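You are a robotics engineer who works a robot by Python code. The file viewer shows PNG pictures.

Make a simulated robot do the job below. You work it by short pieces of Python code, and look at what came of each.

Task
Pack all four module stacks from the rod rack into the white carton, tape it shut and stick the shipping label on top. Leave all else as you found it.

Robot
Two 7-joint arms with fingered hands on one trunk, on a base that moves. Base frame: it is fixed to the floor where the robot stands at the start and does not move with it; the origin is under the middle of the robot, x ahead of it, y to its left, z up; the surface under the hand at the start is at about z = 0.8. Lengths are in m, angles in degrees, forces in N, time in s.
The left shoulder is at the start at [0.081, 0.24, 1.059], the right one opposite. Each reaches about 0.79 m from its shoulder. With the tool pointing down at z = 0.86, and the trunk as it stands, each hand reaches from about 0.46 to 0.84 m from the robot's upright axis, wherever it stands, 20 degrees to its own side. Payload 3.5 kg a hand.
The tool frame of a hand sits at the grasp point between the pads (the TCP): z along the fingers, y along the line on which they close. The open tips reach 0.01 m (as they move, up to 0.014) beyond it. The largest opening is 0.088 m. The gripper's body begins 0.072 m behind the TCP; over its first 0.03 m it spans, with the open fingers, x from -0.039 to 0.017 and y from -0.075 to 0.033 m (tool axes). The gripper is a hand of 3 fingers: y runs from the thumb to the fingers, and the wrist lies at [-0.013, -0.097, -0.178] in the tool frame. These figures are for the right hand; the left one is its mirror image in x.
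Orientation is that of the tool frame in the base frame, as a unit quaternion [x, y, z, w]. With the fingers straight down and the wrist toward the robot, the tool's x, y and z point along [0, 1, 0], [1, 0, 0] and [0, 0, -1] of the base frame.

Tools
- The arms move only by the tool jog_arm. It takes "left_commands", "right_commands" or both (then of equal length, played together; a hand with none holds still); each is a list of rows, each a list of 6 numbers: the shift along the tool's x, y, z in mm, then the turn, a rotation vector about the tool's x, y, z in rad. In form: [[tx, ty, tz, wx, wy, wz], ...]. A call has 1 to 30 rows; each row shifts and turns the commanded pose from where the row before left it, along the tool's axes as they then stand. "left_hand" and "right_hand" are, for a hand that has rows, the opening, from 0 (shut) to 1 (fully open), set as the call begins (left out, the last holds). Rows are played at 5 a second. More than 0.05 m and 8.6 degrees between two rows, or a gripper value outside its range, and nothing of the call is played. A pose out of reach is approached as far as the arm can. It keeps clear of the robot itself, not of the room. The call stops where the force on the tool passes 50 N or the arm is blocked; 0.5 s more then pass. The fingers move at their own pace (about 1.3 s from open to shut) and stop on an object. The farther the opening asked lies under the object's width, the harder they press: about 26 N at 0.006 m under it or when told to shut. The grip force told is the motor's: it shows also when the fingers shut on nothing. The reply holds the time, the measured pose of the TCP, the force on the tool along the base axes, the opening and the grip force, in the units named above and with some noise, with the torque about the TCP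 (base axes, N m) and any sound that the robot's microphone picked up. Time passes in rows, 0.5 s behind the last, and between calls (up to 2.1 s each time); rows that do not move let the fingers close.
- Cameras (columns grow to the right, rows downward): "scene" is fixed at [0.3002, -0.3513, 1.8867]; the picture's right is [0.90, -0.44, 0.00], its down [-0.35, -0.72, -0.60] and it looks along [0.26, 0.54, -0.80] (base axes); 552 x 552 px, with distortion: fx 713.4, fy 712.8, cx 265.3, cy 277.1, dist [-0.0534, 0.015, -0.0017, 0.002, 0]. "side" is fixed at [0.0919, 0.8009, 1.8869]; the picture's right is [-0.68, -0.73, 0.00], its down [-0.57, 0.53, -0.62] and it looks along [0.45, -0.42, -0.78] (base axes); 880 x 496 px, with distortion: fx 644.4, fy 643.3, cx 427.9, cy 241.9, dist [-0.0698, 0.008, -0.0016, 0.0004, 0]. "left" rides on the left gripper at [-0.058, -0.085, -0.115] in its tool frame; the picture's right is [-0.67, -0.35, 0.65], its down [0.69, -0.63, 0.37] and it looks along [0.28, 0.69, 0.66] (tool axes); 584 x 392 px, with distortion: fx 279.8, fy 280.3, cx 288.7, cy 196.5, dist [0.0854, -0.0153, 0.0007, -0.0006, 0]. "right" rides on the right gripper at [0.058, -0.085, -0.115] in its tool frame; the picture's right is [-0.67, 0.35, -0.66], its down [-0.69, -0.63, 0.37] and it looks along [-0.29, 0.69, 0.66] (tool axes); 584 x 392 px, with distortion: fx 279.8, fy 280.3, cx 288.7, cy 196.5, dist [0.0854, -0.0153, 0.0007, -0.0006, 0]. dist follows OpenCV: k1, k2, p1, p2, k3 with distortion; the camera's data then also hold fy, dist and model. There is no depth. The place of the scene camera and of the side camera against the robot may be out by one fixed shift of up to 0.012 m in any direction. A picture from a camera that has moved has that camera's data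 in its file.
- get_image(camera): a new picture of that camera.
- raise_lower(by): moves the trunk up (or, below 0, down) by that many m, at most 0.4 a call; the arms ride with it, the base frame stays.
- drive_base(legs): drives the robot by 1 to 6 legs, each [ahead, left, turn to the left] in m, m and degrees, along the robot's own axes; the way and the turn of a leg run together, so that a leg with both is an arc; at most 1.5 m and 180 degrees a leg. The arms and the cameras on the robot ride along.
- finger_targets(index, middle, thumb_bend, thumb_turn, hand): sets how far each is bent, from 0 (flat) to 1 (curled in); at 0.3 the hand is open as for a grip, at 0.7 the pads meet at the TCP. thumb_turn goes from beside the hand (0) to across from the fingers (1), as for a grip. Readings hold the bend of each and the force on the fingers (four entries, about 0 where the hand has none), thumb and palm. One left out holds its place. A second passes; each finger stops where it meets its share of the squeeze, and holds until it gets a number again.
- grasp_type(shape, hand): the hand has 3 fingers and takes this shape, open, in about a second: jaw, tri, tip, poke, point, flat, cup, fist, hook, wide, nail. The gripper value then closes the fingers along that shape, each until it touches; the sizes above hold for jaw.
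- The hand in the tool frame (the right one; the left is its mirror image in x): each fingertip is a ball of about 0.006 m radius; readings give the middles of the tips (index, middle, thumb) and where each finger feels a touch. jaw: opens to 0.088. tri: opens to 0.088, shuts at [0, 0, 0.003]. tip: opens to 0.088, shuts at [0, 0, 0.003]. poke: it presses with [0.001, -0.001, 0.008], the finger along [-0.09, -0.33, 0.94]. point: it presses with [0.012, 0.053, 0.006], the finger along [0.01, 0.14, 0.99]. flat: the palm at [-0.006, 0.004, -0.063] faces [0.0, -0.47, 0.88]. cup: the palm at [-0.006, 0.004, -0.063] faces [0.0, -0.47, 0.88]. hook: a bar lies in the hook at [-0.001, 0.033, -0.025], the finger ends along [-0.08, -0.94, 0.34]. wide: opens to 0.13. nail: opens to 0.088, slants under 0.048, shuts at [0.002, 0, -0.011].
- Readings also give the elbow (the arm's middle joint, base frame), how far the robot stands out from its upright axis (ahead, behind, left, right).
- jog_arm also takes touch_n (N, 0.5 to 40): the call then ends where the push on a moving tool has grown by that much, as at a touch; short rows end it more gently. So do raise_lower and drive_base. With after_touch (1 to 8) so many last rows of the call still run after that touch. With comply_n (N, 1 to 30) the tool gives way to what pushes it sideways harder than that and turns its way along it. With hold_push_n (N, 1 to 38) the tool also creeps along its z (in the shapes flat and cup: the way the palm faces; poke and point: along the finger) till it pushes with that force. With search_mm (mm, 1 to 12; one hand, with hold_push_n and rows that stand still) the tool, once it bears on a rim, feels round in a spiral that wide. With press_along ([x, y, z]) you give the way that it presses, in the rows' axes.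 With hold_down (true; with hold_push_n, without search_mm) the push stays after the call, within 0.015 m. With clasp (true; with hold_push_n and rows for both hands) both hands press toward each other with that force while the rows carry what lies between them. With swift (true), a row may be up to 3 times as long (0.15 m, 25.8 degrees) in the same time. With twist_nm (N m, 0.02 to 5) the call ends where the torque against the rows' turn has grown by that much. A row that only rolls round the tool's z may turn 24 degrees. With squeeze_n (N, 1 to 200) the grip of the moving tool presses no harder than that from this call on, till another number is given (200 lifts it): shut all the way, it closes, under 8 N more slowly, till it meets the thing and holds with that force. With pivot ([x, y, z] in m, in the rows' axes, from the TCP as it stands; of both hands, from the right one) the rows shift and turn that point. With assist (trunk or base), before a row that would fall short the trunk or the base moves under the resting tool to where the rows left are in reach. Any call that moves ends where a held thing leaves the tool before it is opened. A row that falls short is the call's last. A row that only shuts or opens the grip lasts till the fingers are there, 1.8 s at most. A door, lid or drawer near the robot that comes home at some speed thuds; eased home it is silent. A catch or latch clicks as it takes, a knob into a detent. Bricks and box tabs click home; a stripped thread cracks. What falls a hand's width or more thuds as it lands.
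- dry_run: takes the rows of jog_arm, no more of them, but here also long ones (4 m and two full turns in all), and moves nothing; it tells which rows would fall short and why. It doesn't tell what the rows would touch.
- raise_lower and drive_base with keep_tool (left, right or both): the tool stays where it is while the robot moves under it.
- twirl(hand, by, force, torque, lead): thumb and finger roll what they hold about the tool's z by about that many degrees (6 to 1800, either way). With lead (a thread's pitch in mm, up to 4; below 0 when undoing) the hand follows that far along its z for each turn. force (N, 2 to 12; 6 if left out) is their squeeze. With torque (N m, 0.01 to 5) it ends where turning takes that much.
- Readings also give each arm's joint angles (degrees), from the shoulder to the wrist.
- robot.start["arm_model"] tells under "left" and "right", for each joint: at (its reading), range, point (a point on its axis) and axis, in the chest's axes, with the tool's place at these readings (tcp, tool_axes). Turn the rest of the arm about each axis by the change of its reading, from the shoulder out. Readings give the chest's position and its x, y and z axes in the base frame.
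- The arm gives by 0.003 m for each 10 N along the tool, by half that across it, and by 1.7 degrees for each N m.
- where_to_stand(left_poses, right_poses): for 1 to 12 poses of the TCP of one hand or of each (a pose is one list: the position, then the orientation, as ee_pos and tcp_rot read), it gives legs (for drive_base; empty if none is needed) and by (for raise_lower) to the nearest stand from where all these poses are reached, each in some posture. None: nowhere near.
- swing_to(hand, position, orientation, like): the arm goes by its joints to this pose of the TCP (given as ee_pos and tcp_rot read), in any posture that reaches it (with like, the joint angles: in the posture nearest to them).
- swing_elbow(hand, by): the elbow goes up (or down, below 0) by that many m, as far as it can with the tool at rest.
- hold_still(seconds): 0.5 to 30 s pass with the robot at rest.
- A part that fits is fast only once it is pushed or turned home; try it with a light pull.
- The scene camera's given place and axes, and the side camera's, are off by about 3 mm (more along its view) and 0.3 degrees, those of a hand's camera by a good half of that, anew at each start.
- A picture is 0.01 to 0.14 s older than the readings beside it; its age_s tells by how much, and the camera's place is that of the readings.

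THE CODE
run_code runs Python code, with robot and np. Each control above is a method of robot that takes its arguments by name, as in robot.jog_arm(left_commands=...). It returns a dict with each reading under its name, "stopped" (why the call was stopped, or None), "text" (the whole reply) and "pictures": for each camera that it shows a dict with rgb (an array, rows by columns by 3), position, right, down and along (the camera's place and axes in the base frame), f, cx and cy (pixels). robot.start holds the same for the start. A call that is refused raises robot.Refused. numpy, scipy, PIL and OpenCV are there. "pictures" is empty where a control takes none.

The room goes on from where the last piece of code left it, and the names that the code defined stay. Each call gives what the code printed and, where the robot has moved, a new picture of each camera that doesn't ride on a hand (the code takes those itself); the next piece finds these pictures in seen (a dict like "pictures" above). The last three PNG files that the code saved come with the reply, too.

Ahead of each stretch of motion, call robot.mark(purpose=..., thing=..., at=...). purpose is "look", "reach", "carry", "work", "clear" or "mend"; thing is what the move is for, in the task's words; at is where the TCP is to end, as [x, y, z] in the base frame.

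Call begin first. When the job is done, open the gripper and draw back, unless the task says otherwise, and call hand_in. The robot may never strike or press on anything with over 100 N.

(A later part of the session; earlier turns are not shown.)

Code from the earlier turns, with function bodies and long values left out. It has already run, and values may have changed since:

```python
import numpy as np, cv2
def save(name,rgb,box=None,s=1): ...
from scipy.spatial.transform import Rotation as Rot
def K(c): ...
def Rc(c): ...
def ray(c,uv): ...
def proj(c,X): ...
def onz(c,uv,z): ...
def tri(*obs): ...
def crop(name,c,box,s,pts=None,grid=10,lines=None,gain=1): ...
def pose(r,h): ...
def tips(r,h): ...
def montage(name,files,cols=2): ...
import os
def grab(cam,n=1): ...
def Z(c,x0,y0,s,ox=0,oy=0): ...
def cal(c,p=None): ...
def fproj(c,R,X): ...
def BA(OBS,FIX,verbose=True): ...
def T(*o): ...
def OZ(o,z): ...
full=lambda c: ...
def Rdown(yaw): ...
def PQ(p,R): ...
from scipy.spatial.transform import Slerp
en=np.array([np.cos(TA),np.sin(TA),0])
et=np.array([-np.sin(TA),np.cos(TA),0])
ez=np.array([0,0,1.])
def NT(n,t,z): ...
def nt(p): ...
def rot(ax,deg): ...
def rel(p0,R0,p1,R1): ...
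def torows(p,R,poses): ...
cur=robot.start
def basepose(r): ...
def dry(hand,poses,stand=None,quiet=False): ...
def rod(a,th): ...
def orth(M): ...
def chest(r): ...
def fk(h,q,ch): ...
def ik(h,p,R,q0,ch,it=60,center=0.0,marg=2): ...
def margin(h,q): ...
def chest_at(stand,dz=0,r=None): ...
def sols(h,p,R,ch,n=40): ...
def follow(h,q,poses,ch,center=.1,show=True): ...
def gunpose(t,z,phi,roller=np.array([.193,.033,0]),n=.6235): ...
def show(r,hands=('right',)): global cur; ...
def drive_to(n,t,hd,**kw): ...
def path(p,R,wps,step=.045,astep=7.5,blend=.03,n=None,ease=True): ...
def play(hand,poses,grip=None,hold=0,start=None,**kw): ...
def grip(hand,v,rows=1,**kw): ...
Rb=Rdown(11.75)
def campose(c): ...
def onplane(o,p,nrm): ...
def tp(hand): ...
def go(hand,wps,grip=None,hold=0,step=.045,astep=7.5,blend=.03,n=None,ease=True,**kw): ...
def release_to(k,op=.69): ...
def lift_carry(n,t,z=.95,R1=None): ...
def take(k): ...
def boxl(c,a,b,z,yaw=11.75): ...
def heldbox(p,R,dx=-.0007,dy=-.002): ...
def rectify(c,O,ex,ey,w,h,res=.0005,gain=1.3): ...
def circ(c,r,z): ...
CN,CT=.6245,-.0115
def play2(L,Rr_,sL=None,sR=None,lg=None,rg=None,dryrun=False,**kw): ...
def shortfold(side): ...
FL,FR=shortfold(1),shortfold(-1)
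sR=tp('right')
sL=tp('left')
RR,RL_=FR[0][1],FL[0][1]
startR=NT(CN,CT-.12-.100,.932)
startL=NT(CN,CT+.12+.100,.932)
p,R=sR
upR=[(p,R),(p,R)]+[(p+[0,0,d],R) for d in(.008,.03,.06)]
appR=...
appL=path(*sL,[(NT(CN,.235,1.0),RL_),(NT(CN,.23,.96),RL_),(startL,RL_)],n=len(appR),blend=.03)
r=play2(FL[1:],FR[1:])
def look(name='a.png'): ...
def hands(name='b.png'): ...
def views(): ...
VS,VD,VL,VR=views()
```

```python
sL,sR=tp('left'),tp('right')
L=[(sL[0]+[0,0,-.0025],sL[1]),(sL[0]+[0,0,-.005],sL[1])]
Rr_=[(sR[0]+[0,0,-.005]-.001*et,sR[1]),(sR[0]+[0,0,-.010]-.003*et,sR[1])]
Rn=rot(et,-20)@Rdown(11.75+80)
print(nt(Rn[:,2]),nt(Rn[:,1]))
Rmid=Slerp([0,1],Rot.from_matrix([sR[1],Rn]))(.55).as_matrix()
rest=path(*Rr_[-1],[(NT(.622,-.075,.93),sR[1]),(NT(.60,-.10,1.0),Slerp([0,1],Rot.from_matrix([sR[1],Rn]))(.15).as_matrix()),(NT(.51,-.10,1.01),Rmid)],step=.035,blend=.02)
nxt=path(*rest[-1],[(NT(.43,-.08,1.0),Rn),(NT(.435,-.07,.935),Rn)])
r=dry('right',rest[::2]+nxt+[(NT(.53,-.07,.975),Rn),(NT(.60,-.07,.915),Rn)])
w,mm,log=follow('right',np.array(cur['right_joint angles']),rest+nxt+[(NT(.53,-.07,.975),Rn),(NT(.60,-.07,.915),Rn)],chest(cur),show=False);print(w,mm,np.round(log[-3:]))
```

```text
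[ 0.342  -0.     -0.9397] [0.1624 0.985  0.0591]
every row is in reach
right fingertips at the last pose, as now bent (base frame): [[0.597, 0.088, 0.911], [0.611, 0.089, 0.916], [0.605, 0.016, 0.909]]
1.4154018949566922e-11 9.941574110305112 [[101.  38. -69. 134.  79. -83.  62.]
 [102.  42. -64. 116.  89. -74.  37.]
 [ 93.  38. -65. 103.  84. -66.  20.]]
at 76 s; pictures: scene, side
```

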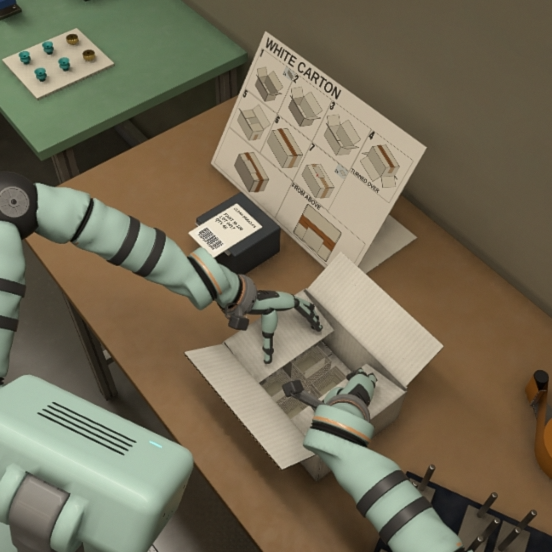

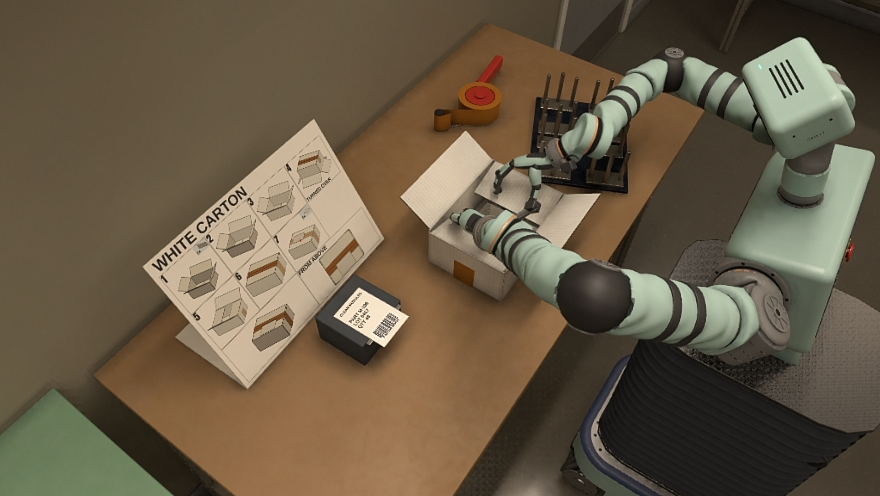

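```python
r=play2(L,Rr_,sL,sR)
robot.mark(purpose='reach',thing='near long flap of the white carton',at=list(NT(.435,-.07,.935)))
r=play('right',rest,start=Rr_[-1])
print(cur['left_force'],cur['left_finger forces'])
_=look();_=hands()
```

```text
t 76.9 stopped: None | base [0.0972, -0.125, 11.7]
left ntz [0.6266 0.0417 0.8917] z [ 0.01 -0.5  -0.87] y [1.   0.   0.01] F [0.5 0.1 2.9] M [ 0.01 -0.16  0.02] w 0.0858 g 0.1 ff [0.0, 2.5, 0.0, 0.1, 0.1, 0.0] q [-48 143  45 109  70 -12  98]
right ntz [ 0.6222 -0.0696  0.8874] z [ 0.01  0.5  -0.87] y [ 1.   -0.    0.01] F [-0.1  0.5  8.6] M [-0.06 -0.25  0.  ] w 0.0588 g 0.2 ff [0.0, 7.1, 0.0, 0.1, 0.0, 0.0] q [ 92  39 -72 106  64 -75 127]
  > left_touch: [-, [0.0123, 0.0545, 0.009], -]
  > right_touch: [-, [-0.0119, 0.0345, 0.0099], -]
  > left joints allow a turn about the tool's z of: [60.0, -50.0]
  > right joints allow a turn about the tool's z of: [50.0, -50.0]
t 79.4 stopped: None | base [0.0972, -0.125, 11.7]
right ntz [ 0.5119 -0.1008  1.0109] z [ 0.1   0.17 -0.98] y [0.7  0.69 0.19] F [-0.2  0.6  0.3] M [-0.    0.03  0.  ] w 0.0592 g 0.0 ff [0.1, 0.0, 0.0, 0.1, 0.1, 0.0] q [108  52 -64 127  89 -78  86]
  > left_touch: [-, [0.0135, 0.0516, 0.0099], -]
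  > right joints allow a turn about the tool's z of: [110.0, -110.0]
[0.7, -0.9, 1.9] [0.0, 2.5, 0.0, 0.0, 0.1, 0.1]
at 79 s; pictures: scene, side, a.png, b.png
```

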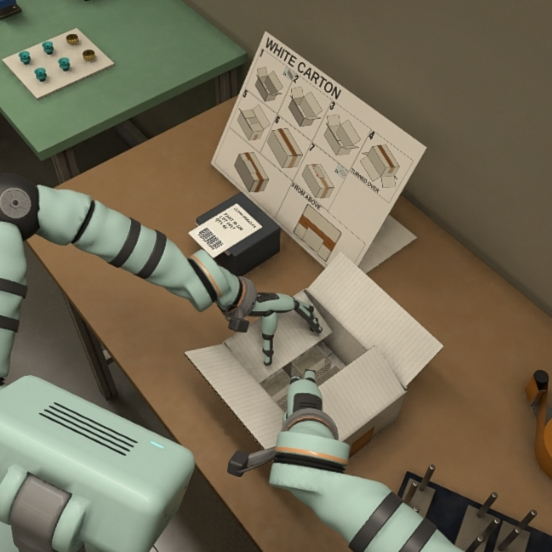

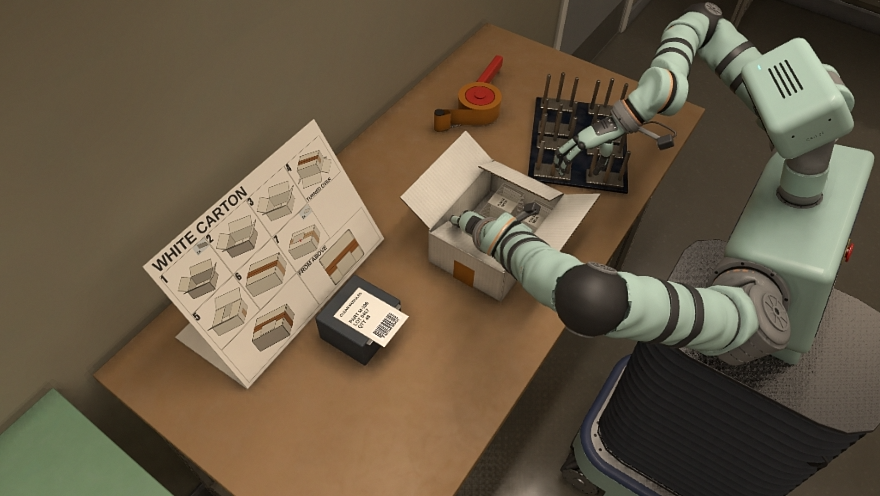

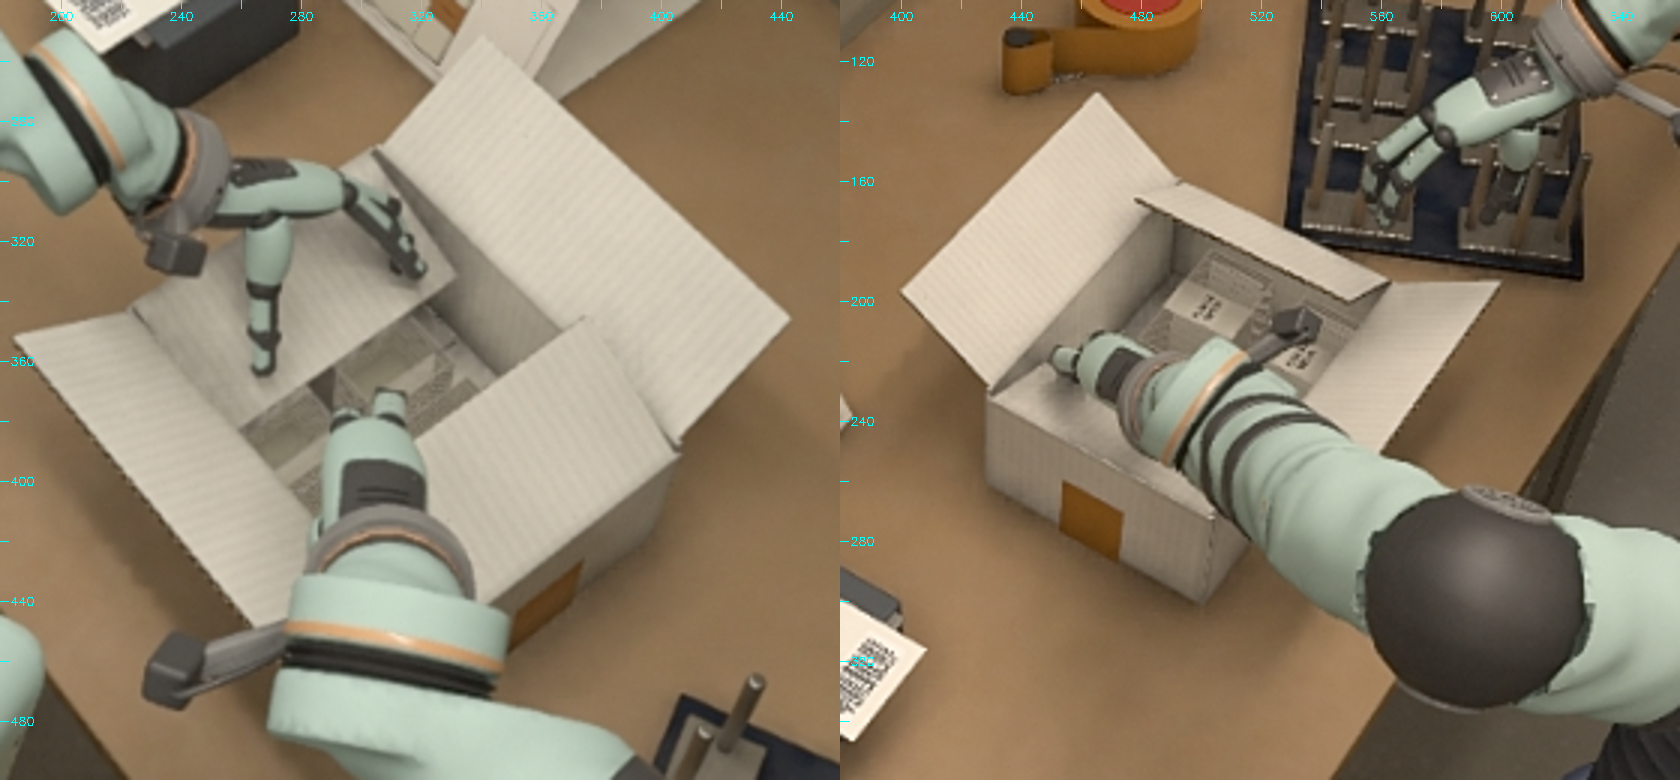

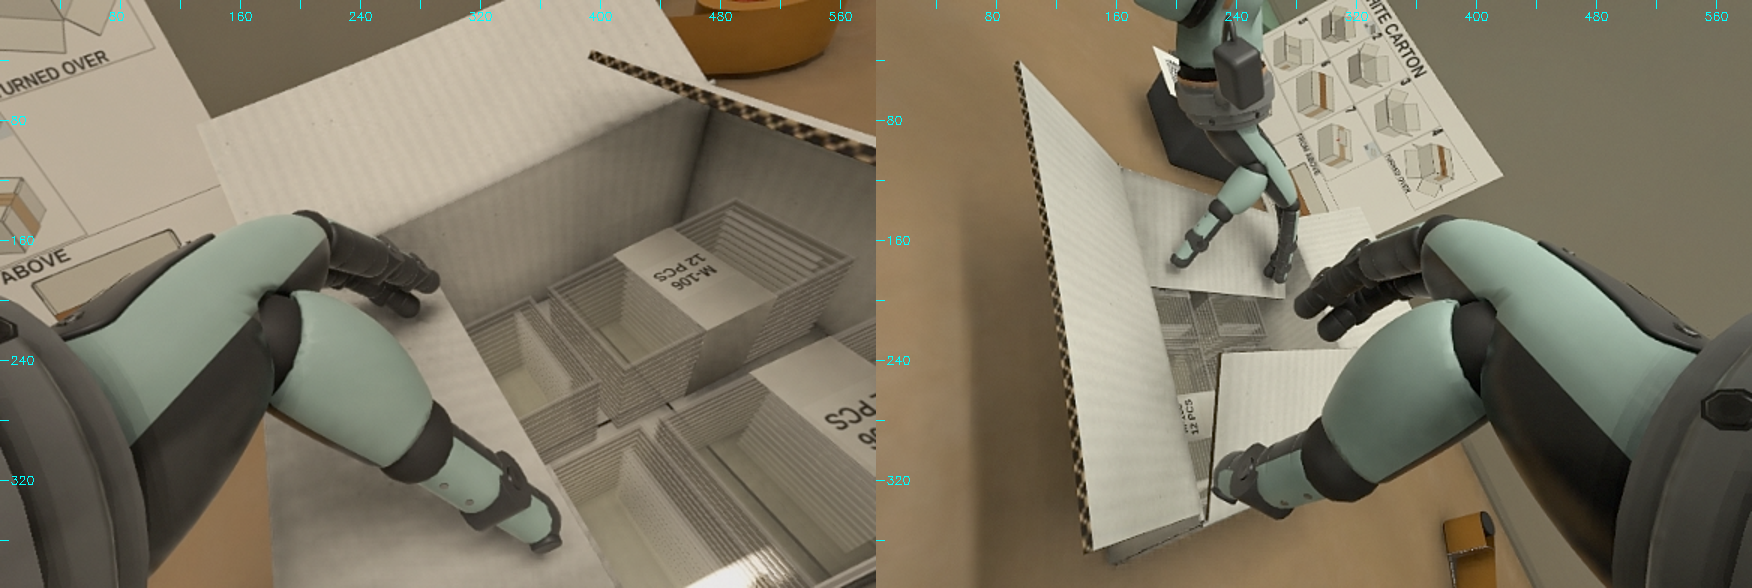

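```python
VS,VD,VL,VR=views()
X,e=T(VS(585,314),VD(1135,199),VL(591,54));print('right flap tip',nt(X),e)
def hand_spheres(h,p,R,op=.088):
    m=1 if h=='right' else -1;a=op/2+.006
    S_=[(.005,a,.003,.007),(-.009,a,.003,.007),(0,-a,.002,.008),(.007,.02+a*.55,-.028,.009),(-.011,.026+a*.55,-.03,.009),(0,-.02-a*.55,-.025,.011),(0,-.037,-.055,.016),
        (.008,.022,-.065,.012),(-.011,.026,-.065,.012),(-.005,-.005,-.078,.022),(-.011,-.035,-.095,.028),(-.013,-.052,-.118,.043),(-.013,-.075,-.148,.045),(-.013,-.097,-.178,.052),(.062,-.092,-.122,.024),(.035,-.07,-.118,.012)]
    S_=np.array(S_);S_[:,0]*=m
    return np.column_stack([p+S_[:,:3]@R.T,S_[:,3]])
def arm_spheres(h,q,ch,op=.088):
    p,R,pts,_=fk(h,q,ch);S_=[hand_spheres(h,p,R,op)]
    S_.append(np.array([[*(pts[3]+(pts[5]-pts[3])*s),.05] for s in np.linspace(0,1,7)]));S_.append(np.array([[*(pts[1]+(pts[3]-pts[1])*s),.055] for s in np.linspace(0,1,6)]))
    return np.vstack(S_)
def gap(A,B):
    d=np.linalg.norm(A[:,None,:3]-B[None,:,:3],axis=2)-A[:,None,3]-B[None,:,3];i,j=np.unravel_index(d.argmin(),d.shape);return round(float(d.min()),3),int(i),int(j)
def check2(L,Rr_,opL=.088,opR=.06,ch=None,qL=None,qR=None):
    ch=ch or chest(cur);n=max(len(L),len(Rr_));L=L+[L[-1]]*(n-len(L));Rr_=Rr_+[Rr_[-1]]*(n-len(Rr_))
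    a=follow('left',np.array(cur['left_joint angles']) if qL is None else qL,L,ch,show=False);b=follow('right',np.array(cur['right_joint angles']) if qR is None else qR,Rr_,ch,show=False)
    g=[gap(arm_spheres('left',x,ch,opL),arm_spheres('right',y,ch,opR)) for x,y in zip(a[2],b[2])]
    print('err',round(a[0],3),round(b[0],3),'margin',round(a[1]),round(b[1]),'gap',min(g),'at',g.index(min(g)),'qL',np.round(a[2][-1]),'qR',np.round(b[2][-1]));return a[2],b[2]
def mixR(A,B,s): return Slerp([0,1],Rot.from_matrix([A,B]))(s).as_matrix()
def longfold(side,R,t,rend=.06,ths=(28,40,53,66,79,92,105,118,131,144,156,166,174,180),offs=(.015,.0125)):
    # side=-1 near flap, +1 far flap; returns poses of the TCP
    out=[]
    for th in ths:
        r=np.interp(th,[28,40,53,92,180],[.081,.075,.072,.070,rend]);a=np.radians(th);off=np.interp(th,[90,180],offs)
        d=r*np.cos(a)+off*np.sin(a);z=r*np.sin(a)-off*np.cos(a)
        out.append((NT(CN+side*(.085+d),t,.9045+z)-R[:,2]*.003,R))
    return out
sL,sR=tp('left'),tp('right')
Rn=rot(et,-22)@Rdown(11.75+85)
for yaw in(-88,-75):
    Rh=Rdown(11.75+yaw)
    L1=path(*sL,[(NT(.628,.05,.93),sL[1]),(NT(.64,.06,.985),mixR(sL[1],Rh,.2)),(NT(.675,-.0115,.985),Rh)],step=.035,blend=.02)
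    R1=path(*sR,[(NT(.435,-.07,1.0),Rn),(NT(.435,-.06,.94),Rn)],n=len(L1))
    L2=path(*L1[-1],[(NT(.675,-.0115,.892),Rh)]);NF=longfold(-1,Rn,-.06)
    print(yaw,len(L1));check2(L1+L2+[L2[-1]]*len(NF),R1+[R1[-1]]*len(L2)+NF,.13)
    play2(L1[1::2]+[L1[-1],L2[-1]]+[L2[-1]]*len(NF[1::2]),R1[1::2]+[R1[-1]]*2+NF[1::2],sL,sR,dryrun=True)
```

```text
right flap tip [ 0.706  -0.0586  0.9453] [0.0005, 0.0007, 0.0006]
-88 15
err 0.084 0.0 margin 2 12 gap (-0.004, 3, 1) at 30 qL [-64. 145.  72.  91. 160. -48. -57.] qR [ 95.  36. -65. 101.  86. -67.  15.]
left hand would fall short: row 5, 6, 7, 8, 9, 10, 11, 12, 13, 14, 15, 16 (row 5: joint 1, 2 at its end (1 is at the shoulder); short by 0.007 m and 5.0 degrees; another posture of the arm reaches the last pose; with assist the robot looks for a place from which the rows are in reach)
left fingertips at the last pose, as now bent (base frame): [[0.666, 0.073, 0.887], [0.681, 0.078, 0.885], [0.648, 0.172, 0.888]]
right fingertips at the last pose, as now bent (base frame): [[0.588, 0.097, 0.915], [0.602, 0.098, 0.921], [0.603, 0.025, 0.916]]
-75 13
err 0.071 0.0 margin 2 12 gap (0.006, 7, 4) at 28 qL [-64. 145.  72.  93. 151. -40. -43.] qR [ 95.  36. -65. 101.  86. -67.  15.]
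left hand would fall short: row 5, 6, 7, 8, 9, 10, 11, 12, 13, 14, 15 (row 5: joint 1, 2 at its end (1 is at the shoulder); short by 0.013 m and 10.0 degrees; another posture of the arm reaches the last pose; with assist the robot looks for a place from which the rows are in reach)
left fingertips at the last pose, as now bent (base frame): [[0.677, 0.076, 0.887], [0.691, 0.084, 0.885], [0.638, 0.168, 0.888]]
right fingertips at the last pose, as now bent (base frame): [[0.588, 0.097, 0.916], [0.602, 0.099, 0.921], [0.603, 0.025, 0.916]]
at 79 s; pictures: scene, side
```

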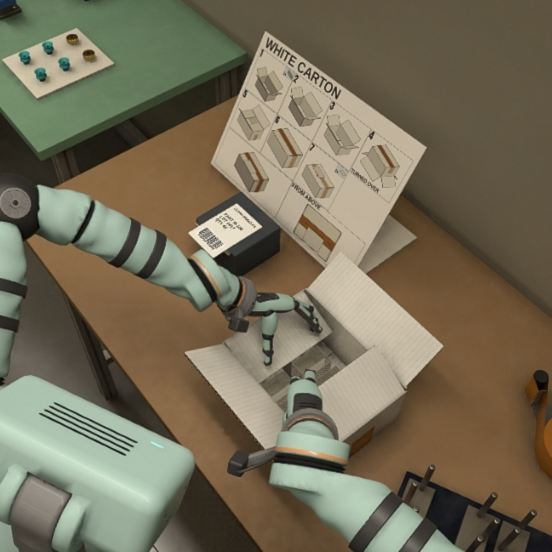

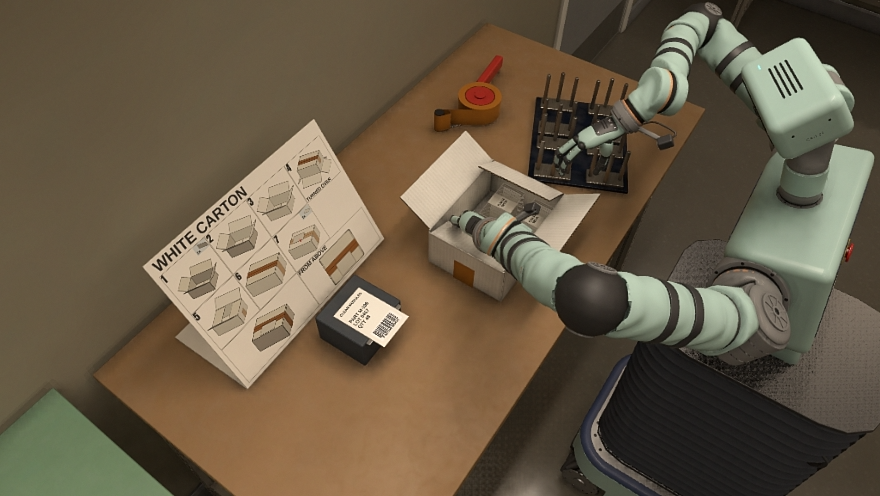

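```python
ch=chest(cur)
Rh=Rdown(11.75-88);Rhold=rot(en,-50)@Rb
Rlab=np.column_stack([np.cross(-ez,en),-ez,en]);Rlab2=rot(ez,-90)@Rlab
for nm,p,R in [('short',NT(.675,-.0115,.892),Rh),('far start',NT(.765,.08,.94),Rhold),('hold',NT(.6245,.085,.917),Rhold),('label',NT(.645,.32,.877),Rlab),('label put',NT(.59,.04,.925),Rlab2)]:
    print(nm)
    for q in sols('left',p,R,ch,40):
        if margin('left',q)>14:print('  ',np.round(q).astype(int),round(margin('left',q)),np.round(nt(fk('left',q,ch)[2][3]),2))
```

```text
short
   [ 86  53 -59  74 -92  85 102] 70 [0.44 0.24 1.05]
   [ 81  49 -48  73 132 -93 -24] 32 [0.44 0.23 1.02]
   [ 124   -8  129   74  -30 -124  -82] 15 [ 0.44 -0.06  1.12]
   [125  -8 131  74  63 123  12] 15 [ 0.44 -0.06  1.13]
   [  70   29  -11   73  118 -127   -7] 37 [0.44 0.17 0.94]
   [ 118   54 -117   74  -35   60   86] 30 [0.44 0.21 1.17]
far start
   [ 100    0   97   73   23 -123   16] 23 [0.47 0.02 1.03]
   [ 64  54 -23  72 109 -65  47] 55 [0.4  0.28 0.97]
   [ 93   0  85  73 127 125 116] 23 [0.47 0.02 1.  ]
   [  85    2   71   73   48 -126   34] 25 [0.46 0.04 0.96]
hold
   [ 121   90 -129  111   20   11  133] 18 [0.31 0.34 1.17]
   [  33   52    2  109 -123   75 -157] 15 [0.29 0.32 0.89]
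   [  37   28   20  110   97 -107   69] 34 [0.32 0.22 0.83]
   [ 37  76 -19 110 105 -45  58] 34 [0.28 0.37 0.99]
   [ 121   -3  130  111    7 -137  -12] 17 [ 0.46 -0.03  1.12]
   [ 76  93 -75 112 129 -18  33] 32 [0.29 0.37 1.11]
label
   [  33  102  -43  112   39  -27 -101] 32 [0.22 0.39 1.11]
   [  78   -5   94  113  130  120 -119] 18 [0.43 0.03 0.92]
   [  16   96  -22  111 -147   31   52] 17 [0.21 0.39 1.08]
   [   8   75    2  110 -144   50   19] 20 [0.19 0.38 0.98]
   [ 74 104 -89 113  26 -23 -86] 31 [0.24 0.38 1.13]
   [  67   -4   81  113   41 -122  156] 16 [0.41 0.05 0.87]
   [  14   49   18  111   66  -75 -151] 21 [0.2  0.32 0.86]
   [  89   -3  106  113   22 -116  130] 20 [0.46 0.02 0.97]
label put
   [  42   46   -1   99 -118  115  -92] 45 [0.33 0.29 0.89]
   [ 51  71 -31  99 -79  81 -87] 45 [0.32 0.35 1.  ]
at 79 s; pictures: none, as the robot has not moved
```

```python
L0=path(*sL,[(NT(.627,.05,.93),sL[1]),(NT(.625,.085,1.0),sL[1])],step=.035,blend=.02)
R1=path(*sR,[(NT(.435,-.07,1.0),Rn),(NT(.435,-.06,.94),Rn)],step=.035,blend=.02)
print(len(L0),len(R1))
qa,qb=check2(L0,R1)
play2(L0,R1,sL,sR,dryrun=True)
pH=NT(.675,-.0115,.985)
qT,e=ik('left',pH,Rh,[90,49,-50,73,140,-95,-24],ch,center=.05);print(qT,e)
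for s in np.linspace(0,1,11):
    q=qa[-1]+(qT-qa[-1])*s;p,R,pts,_=fk('left',q,ch);A=arm_spheres('left',q,ch)
    print(nt(p).round(3),'low',(A[:,2]-A[:,3]).min().round(3),'elbow',nt(pts[3]).round(2),gap(A,arm_spheres('right',qb[-1],ch)))
```

```text
5 9
err 0.0 0.0 margin 4 12 gap (0.09, 14, 3) at 0 qL [-37. 130.  51. 106. 124. -33.  54.] qR [105.  37. -70. 132.  81. -80.  56.]
every row is in reach
left fingertips at the last pose, as now bent (base frame): [[0.642, 0.212, 0.998], [0.638, 0.224, 0.989], [0.543, 0.197, 0.996]]
right fingertips at the last pose, as now bent (base frame): [[0.429, 0.064, 0.936], [0.442, 0.066, 0.941], [0.443, -0.008, 0.937]]
[  92.1529   51.8534  -49.9394   70.7765  141.9326 -100.3344  -17.0267] 2.8200231536516823e-11
[0.625 0.085 1.   ] low 0.986 elbow [0.28 0.32 1.21] (0.149, 2, 4)
[0.631 0.168 1.033] low 1.006 elbow [0.24 0.34 1.2 ] (0.213, 2, 4)
[0.625 0.236 1.048] low 1.003 elbow [0.22 0.36 1.18] (0.219, 23, 14)
[0.616 0.282 1.043] low 1.002 elbow [0.21 0.38 1.14] (0.216, 23, 14)
[0.615 0.3   1.021] low 1.001 elbow [0.21 0.39 1.11] (0.214, 23, 14)
[0.623 0.289 0.993] low 0.975 elbow [0.23 0.39 1.07] (0.211, 23, 14)
[0.639 0.252 0.969] low 0.951 elbow [0.27 0.38 1.04] (0.208, 23, 14)
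[0.657 0.194 0.955] low 0.937 elbow [0.32 0.36 1.02] (0.206, 23, 14)
[0.671 0.125 0.955] low 0.936 elbow [0.37 0.32 1.03] (0.198, 24, 7)
[0.677 0.054 0.965] low 0.949 elbow [0.41 0.28 1.04] (0.182, 25, 7)
[ 0.675 -0.012  0.985] low 0.975 elbow [0.45 0.23 1.08] (0.162, 25, 7)
at 79 s; pictures: scene, side
```

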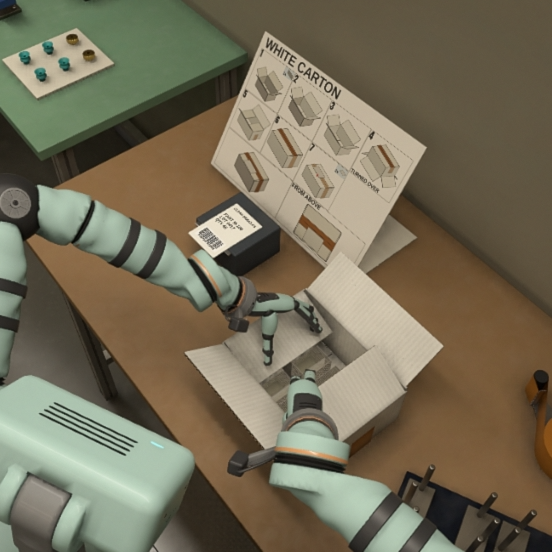

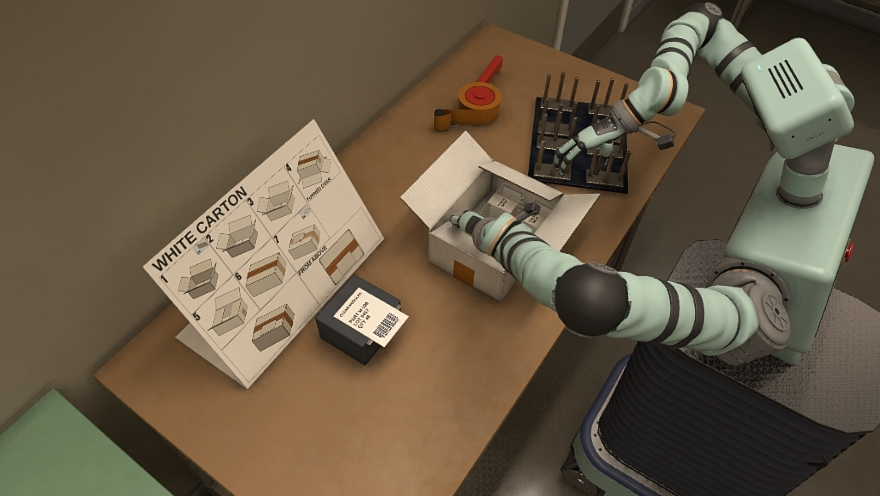

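```python
L0=path(*sL,[(NT(.627,.05,.93),sL[1]),(NT(.625,.12,1.02),sL[1])],n=len(R1),blend=.02)
r=play2(L0,R1,sL,sR)
pH=NT(.675,-.0115,1.01)
robot.mark(purpose='reach',thing='short flaps of the white carton',at=list(NT(.675,-.0115,.892)))
qT,e=ik('left',pH,Rh,[90,49,-50,73,140,-95,-24],chest(cur),center=.05);print(qT,e)
r=show(robot.swing_to(hand='left',position=[float(v) for v in pH],orientation=PQ(pH,Rh)[3:],like=[float(v) for v in qT]),('left','right'))
r=show(robot.grasp_type(shape='wide',hand='left'),('left',));print(r['left_fingertips'])
_=look();_=hands()
```

```text
t 81.7 stopped: None | base [0.0972, -0.125, 11.7]
left ntz [0.6214 0.1173 1.0156] z [ 0.   -0.49 -0.87] y [1. 0. 0.] F [-0.5 -0.8  1.1] M [ 0.03 -0.01  0.03] w 0.0858 g 0.1 ff [0.0, 0.0, 0.0, 0.0, 0.0, 0.0] q [-37 125  53 104 130 -39  49]
right ntz [ 0.4346 -0.0612  0.9403] z [ 0.38 -0.   -0.93] y [0.08 1.   0.03] F [-0.2 -0.1  0.5] M [-0.03 -0.04 -0.01] w 0.0592 g 0.1 ff [0.1, 0.0, 0.0, 0.0, 0.1, 0.0] q [106  38 -72 133  80 -79  57]
  > left joints allow a turn about the tool's z of: [30.0, -80.0]
  > right joints allow a turn about the tool's z of: [70.0, -130.0]
[  94.8198   51.3576  -50.11     68.5467  144.015  -102.9633  -15.4738] 3.670877623597105e-11
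t 85.1 stopped: None | base [0.0972, -0.125, 11.7]
left ntz [ 0.675  -0.0125  1.0107] z [-0.01  0.   -1.  ] y [ 0.03 -1.   -0.  ] F [0.  0.1 0. ] M [ 0.03 -0.04 -0.02] w 0.0858 g 0.0 ff [0.0, 0.1, 0.1, 0.1, 0.0, 0.0] q [  95   52  -49   70  144 -104  -14]
right ntz [ 0.4358 -0.0621  0.9404] z [ 0.37 -0.   -0.93] y [0.08 1.   0.03] F [0.1 0.3 0.4] M [0.   0.02 0.02] w 0.0592 g 0.0 ff [0.0, 0.0, 0.0, 0.0, 0.0, 0.0] q [107  38 -71 133  80 -79  57]
t 86.0 stopped: None | base [0.0972, -0.125, 11.7]
left ntz [ 0.6746 -0.0115  1.0107] z [-0.  0. -1.] y [ 0.04 -1.   -0.  ] F [-0.1  0.1  0.3] M [ 0.03  0.04 -0.03] w 0.1292 g 0.0 ff [0.1, 0.0, 0.0, 0.0, 0.0, 0.0] q [  95   52  -49   70  144 -104  -14]
[[-0.0048, 0.0698, -0.0115], [0.0095, 0.0685, -0.0102], [0.0001, -0.0714, -0.0117]]
at 86 s; pictures: scene, side, a.png, b.png
```

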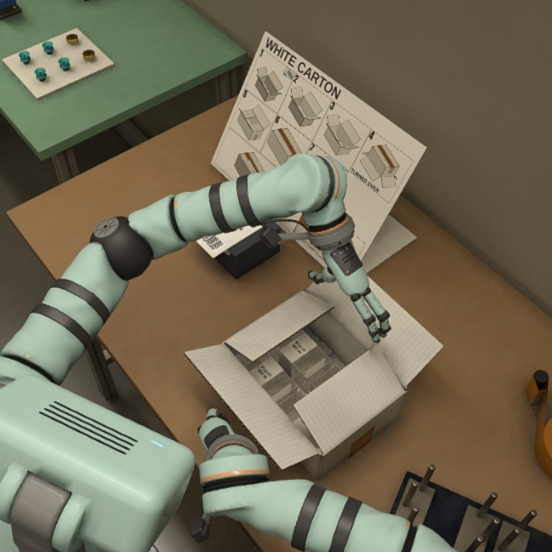

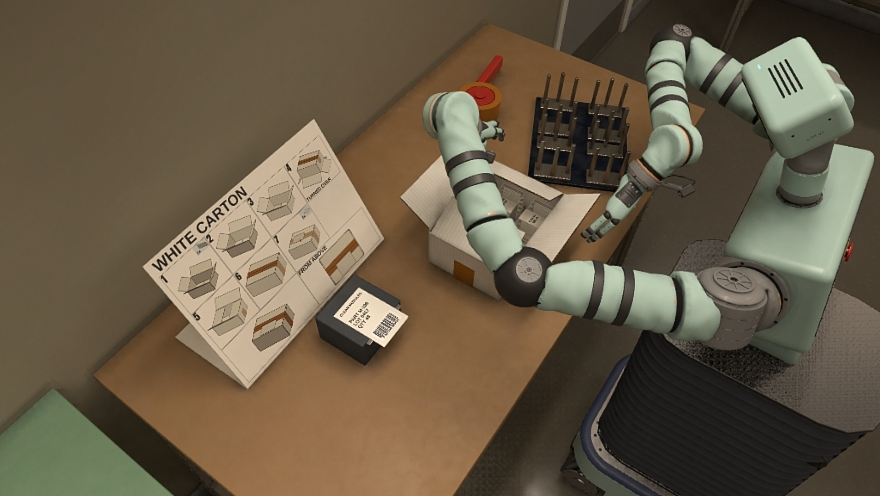

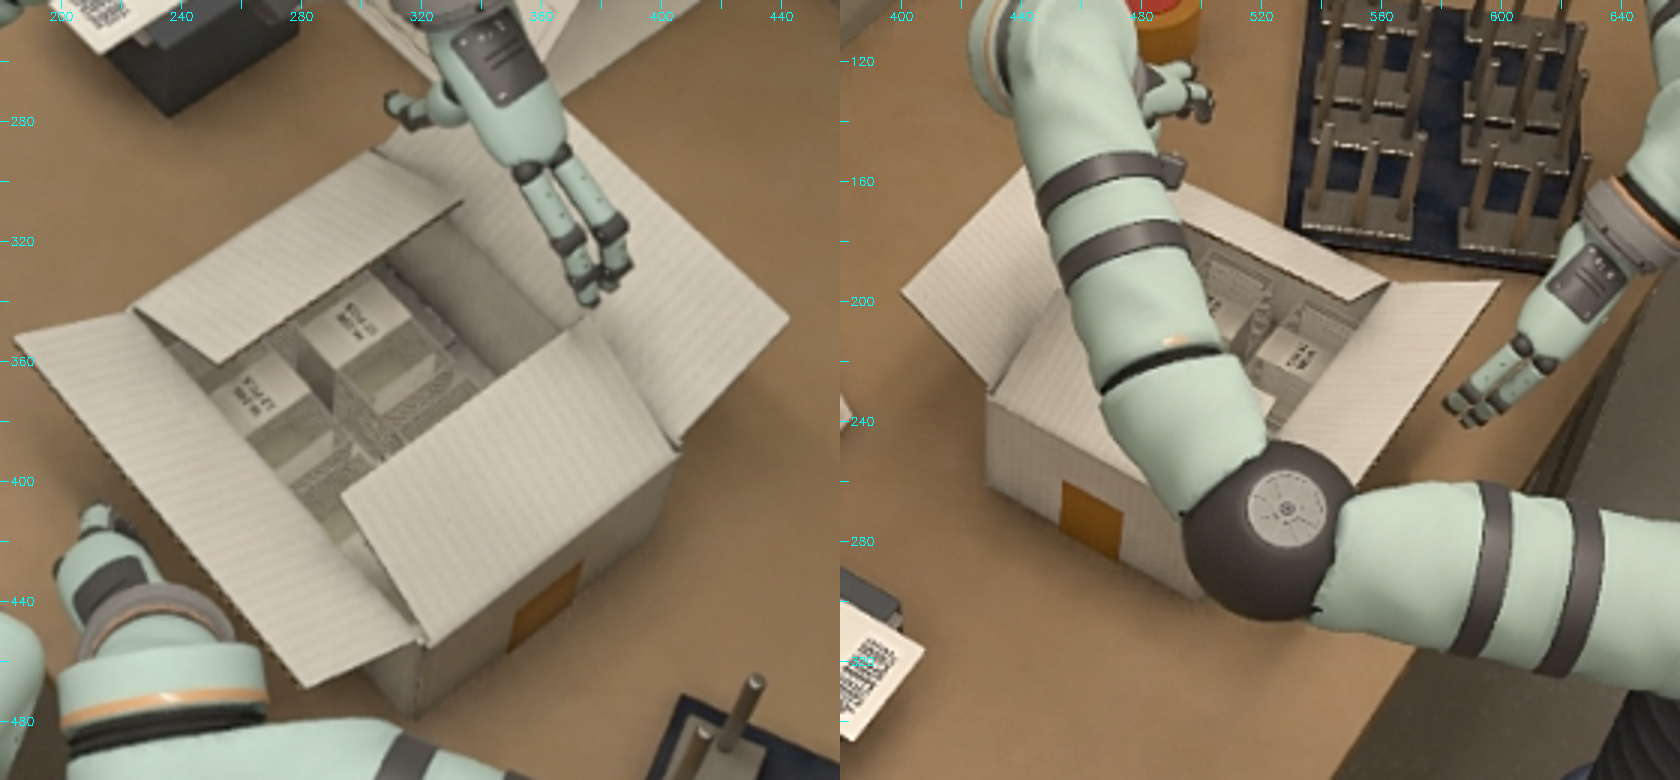

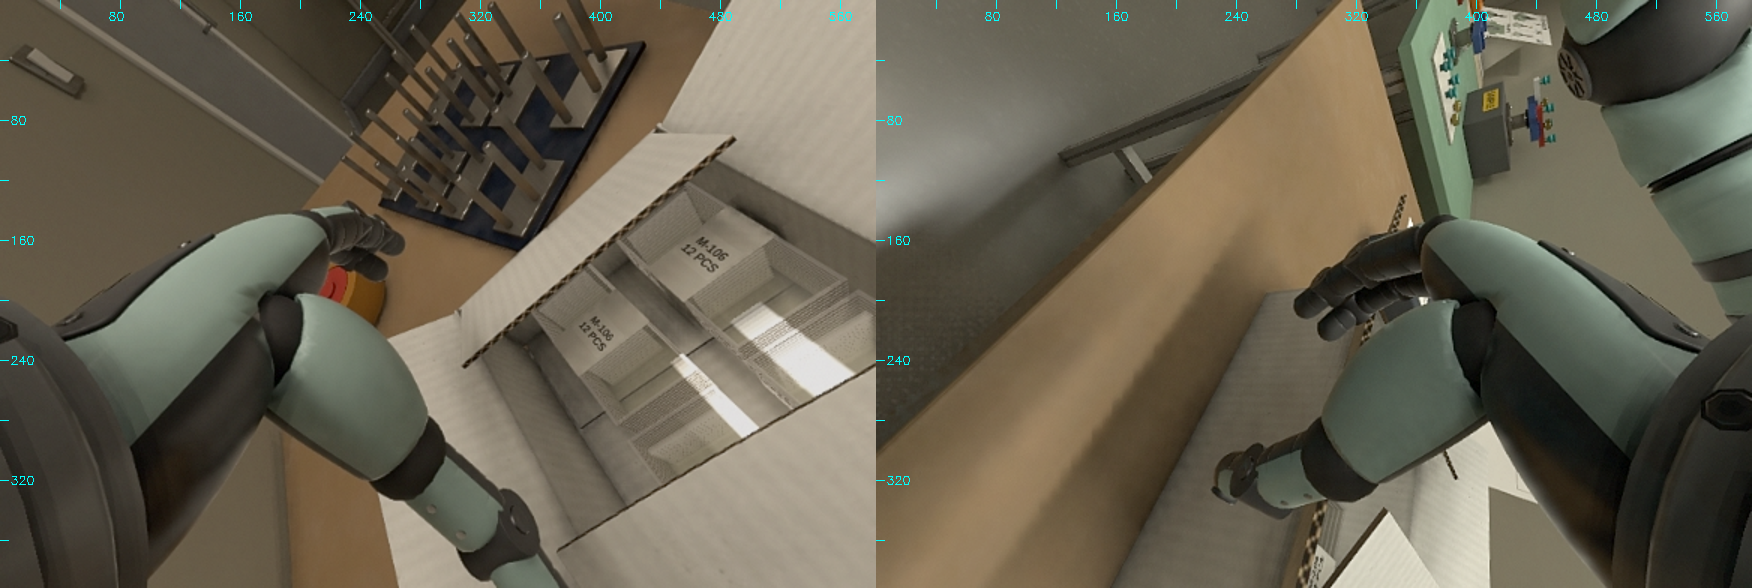

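```python
robot.mark(purpose='work',thing='short flaps of the white carton',at=list(NT(.675,-.0115,.89)))
sL=tp('left')
r=play('left',[(NT(.675,-.0115,z),Rh) for z in(.992,.965,.94,.922,.908,.897,.890)],start=sL)
NF=longfold(-1,Rn,-.06)
a,b=check2([tp('left')],NF,.13)
robot.mark(purpose='work',thing='near long flap of the white carton',at=list(NF[-1][0]))
r=play('right',NF,start=tp('right'));show(r,('left',))
_=look();_=hands()
```

```text
t 87.8 stopped: None | base [0.0972, -0.125, 11.7]
left ntz [ 0.6739 -0.0118  0.8892] z [ 0.   -0.01 -1.  ] y [ 0.03 -1.    0.01] F [-0.2  0.5  3.6] M [-0.09  0.01 -0.01] w 0.1302 g 0.0 ff [0.1, 2.6, 0.0, 0.1, 1.4, 0.0] q [ 80  49 -47  74 132 -92 -24]
  > left_touch: [-, [0.0076, 0.0755, -0.0062], [-0.0006, -0.0721, -0.0083]]
  > left joints allow a turn about the tool's z of: [60.0, -180.0]
err 0.0 0.0 margin 34 16 gap (0.045, 7, 1) at 11 qL [  74.   41.  -31.   73.  125. -105.  -17.] qR [ 96.  37. -67. 101.  86. -65.  15.]
t 91.1 stopped: None | base [0.0973, -0.125, 11.7]
right ntz [ 0.5979 -0.0605  0.9192] z [ 0.38  0.   -0.93] y [0.08 1.   0.03] F [-1.4  1.1  3.9] M [ 0.02 -0.01  0.04] w 0.0588 g 0.1 ff [2.6, 0.0, 0.0, 0.0, 1.7, 0.0] q [ 97  38 -69 102  86 -63  16]
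  > left_touch: [-, [0.0074, 0.073, -0.0044], [-0.0001, -0.0712, -0.0077]]
  > right_touch: [[0.0078, 0.0386, 0.0085], -, [0.0019, -0.0397, 0.0085]]
  > right joints allow a turn about the tool's z of: [100.0, -240.0]
t 91.1 stopped: None | base [0.0973, -0.125, 11.7]
left ntz [ 0.6739 -0.012   0.8887] z [ 0.01 -0.   -1.  ] y [ 0.03 -1.    0.  ] F [-0.2  0.6  4.3] M [-0.05 -0.02 -0.02] w 0.1298 g 0.1 ff [0.1, 2.1, 0.1, 0.0, 2.0, 0.0] q [ 80  49 -47  74 132 -92 -24]
  > left_touch: [-, [0.0074, 0.073, -0.0044], [-0.0001, -0.0712, -0.0077]]
  > right_touch: [[0.0078, 0.0386, 0.0085], -, [0.0019, -0.0397, 0.0085]]
  > right joints allow a turn about the tool's z of: [100.0, -240.0]
at 91 s; pictures: scene, side, a.png, b.png
```

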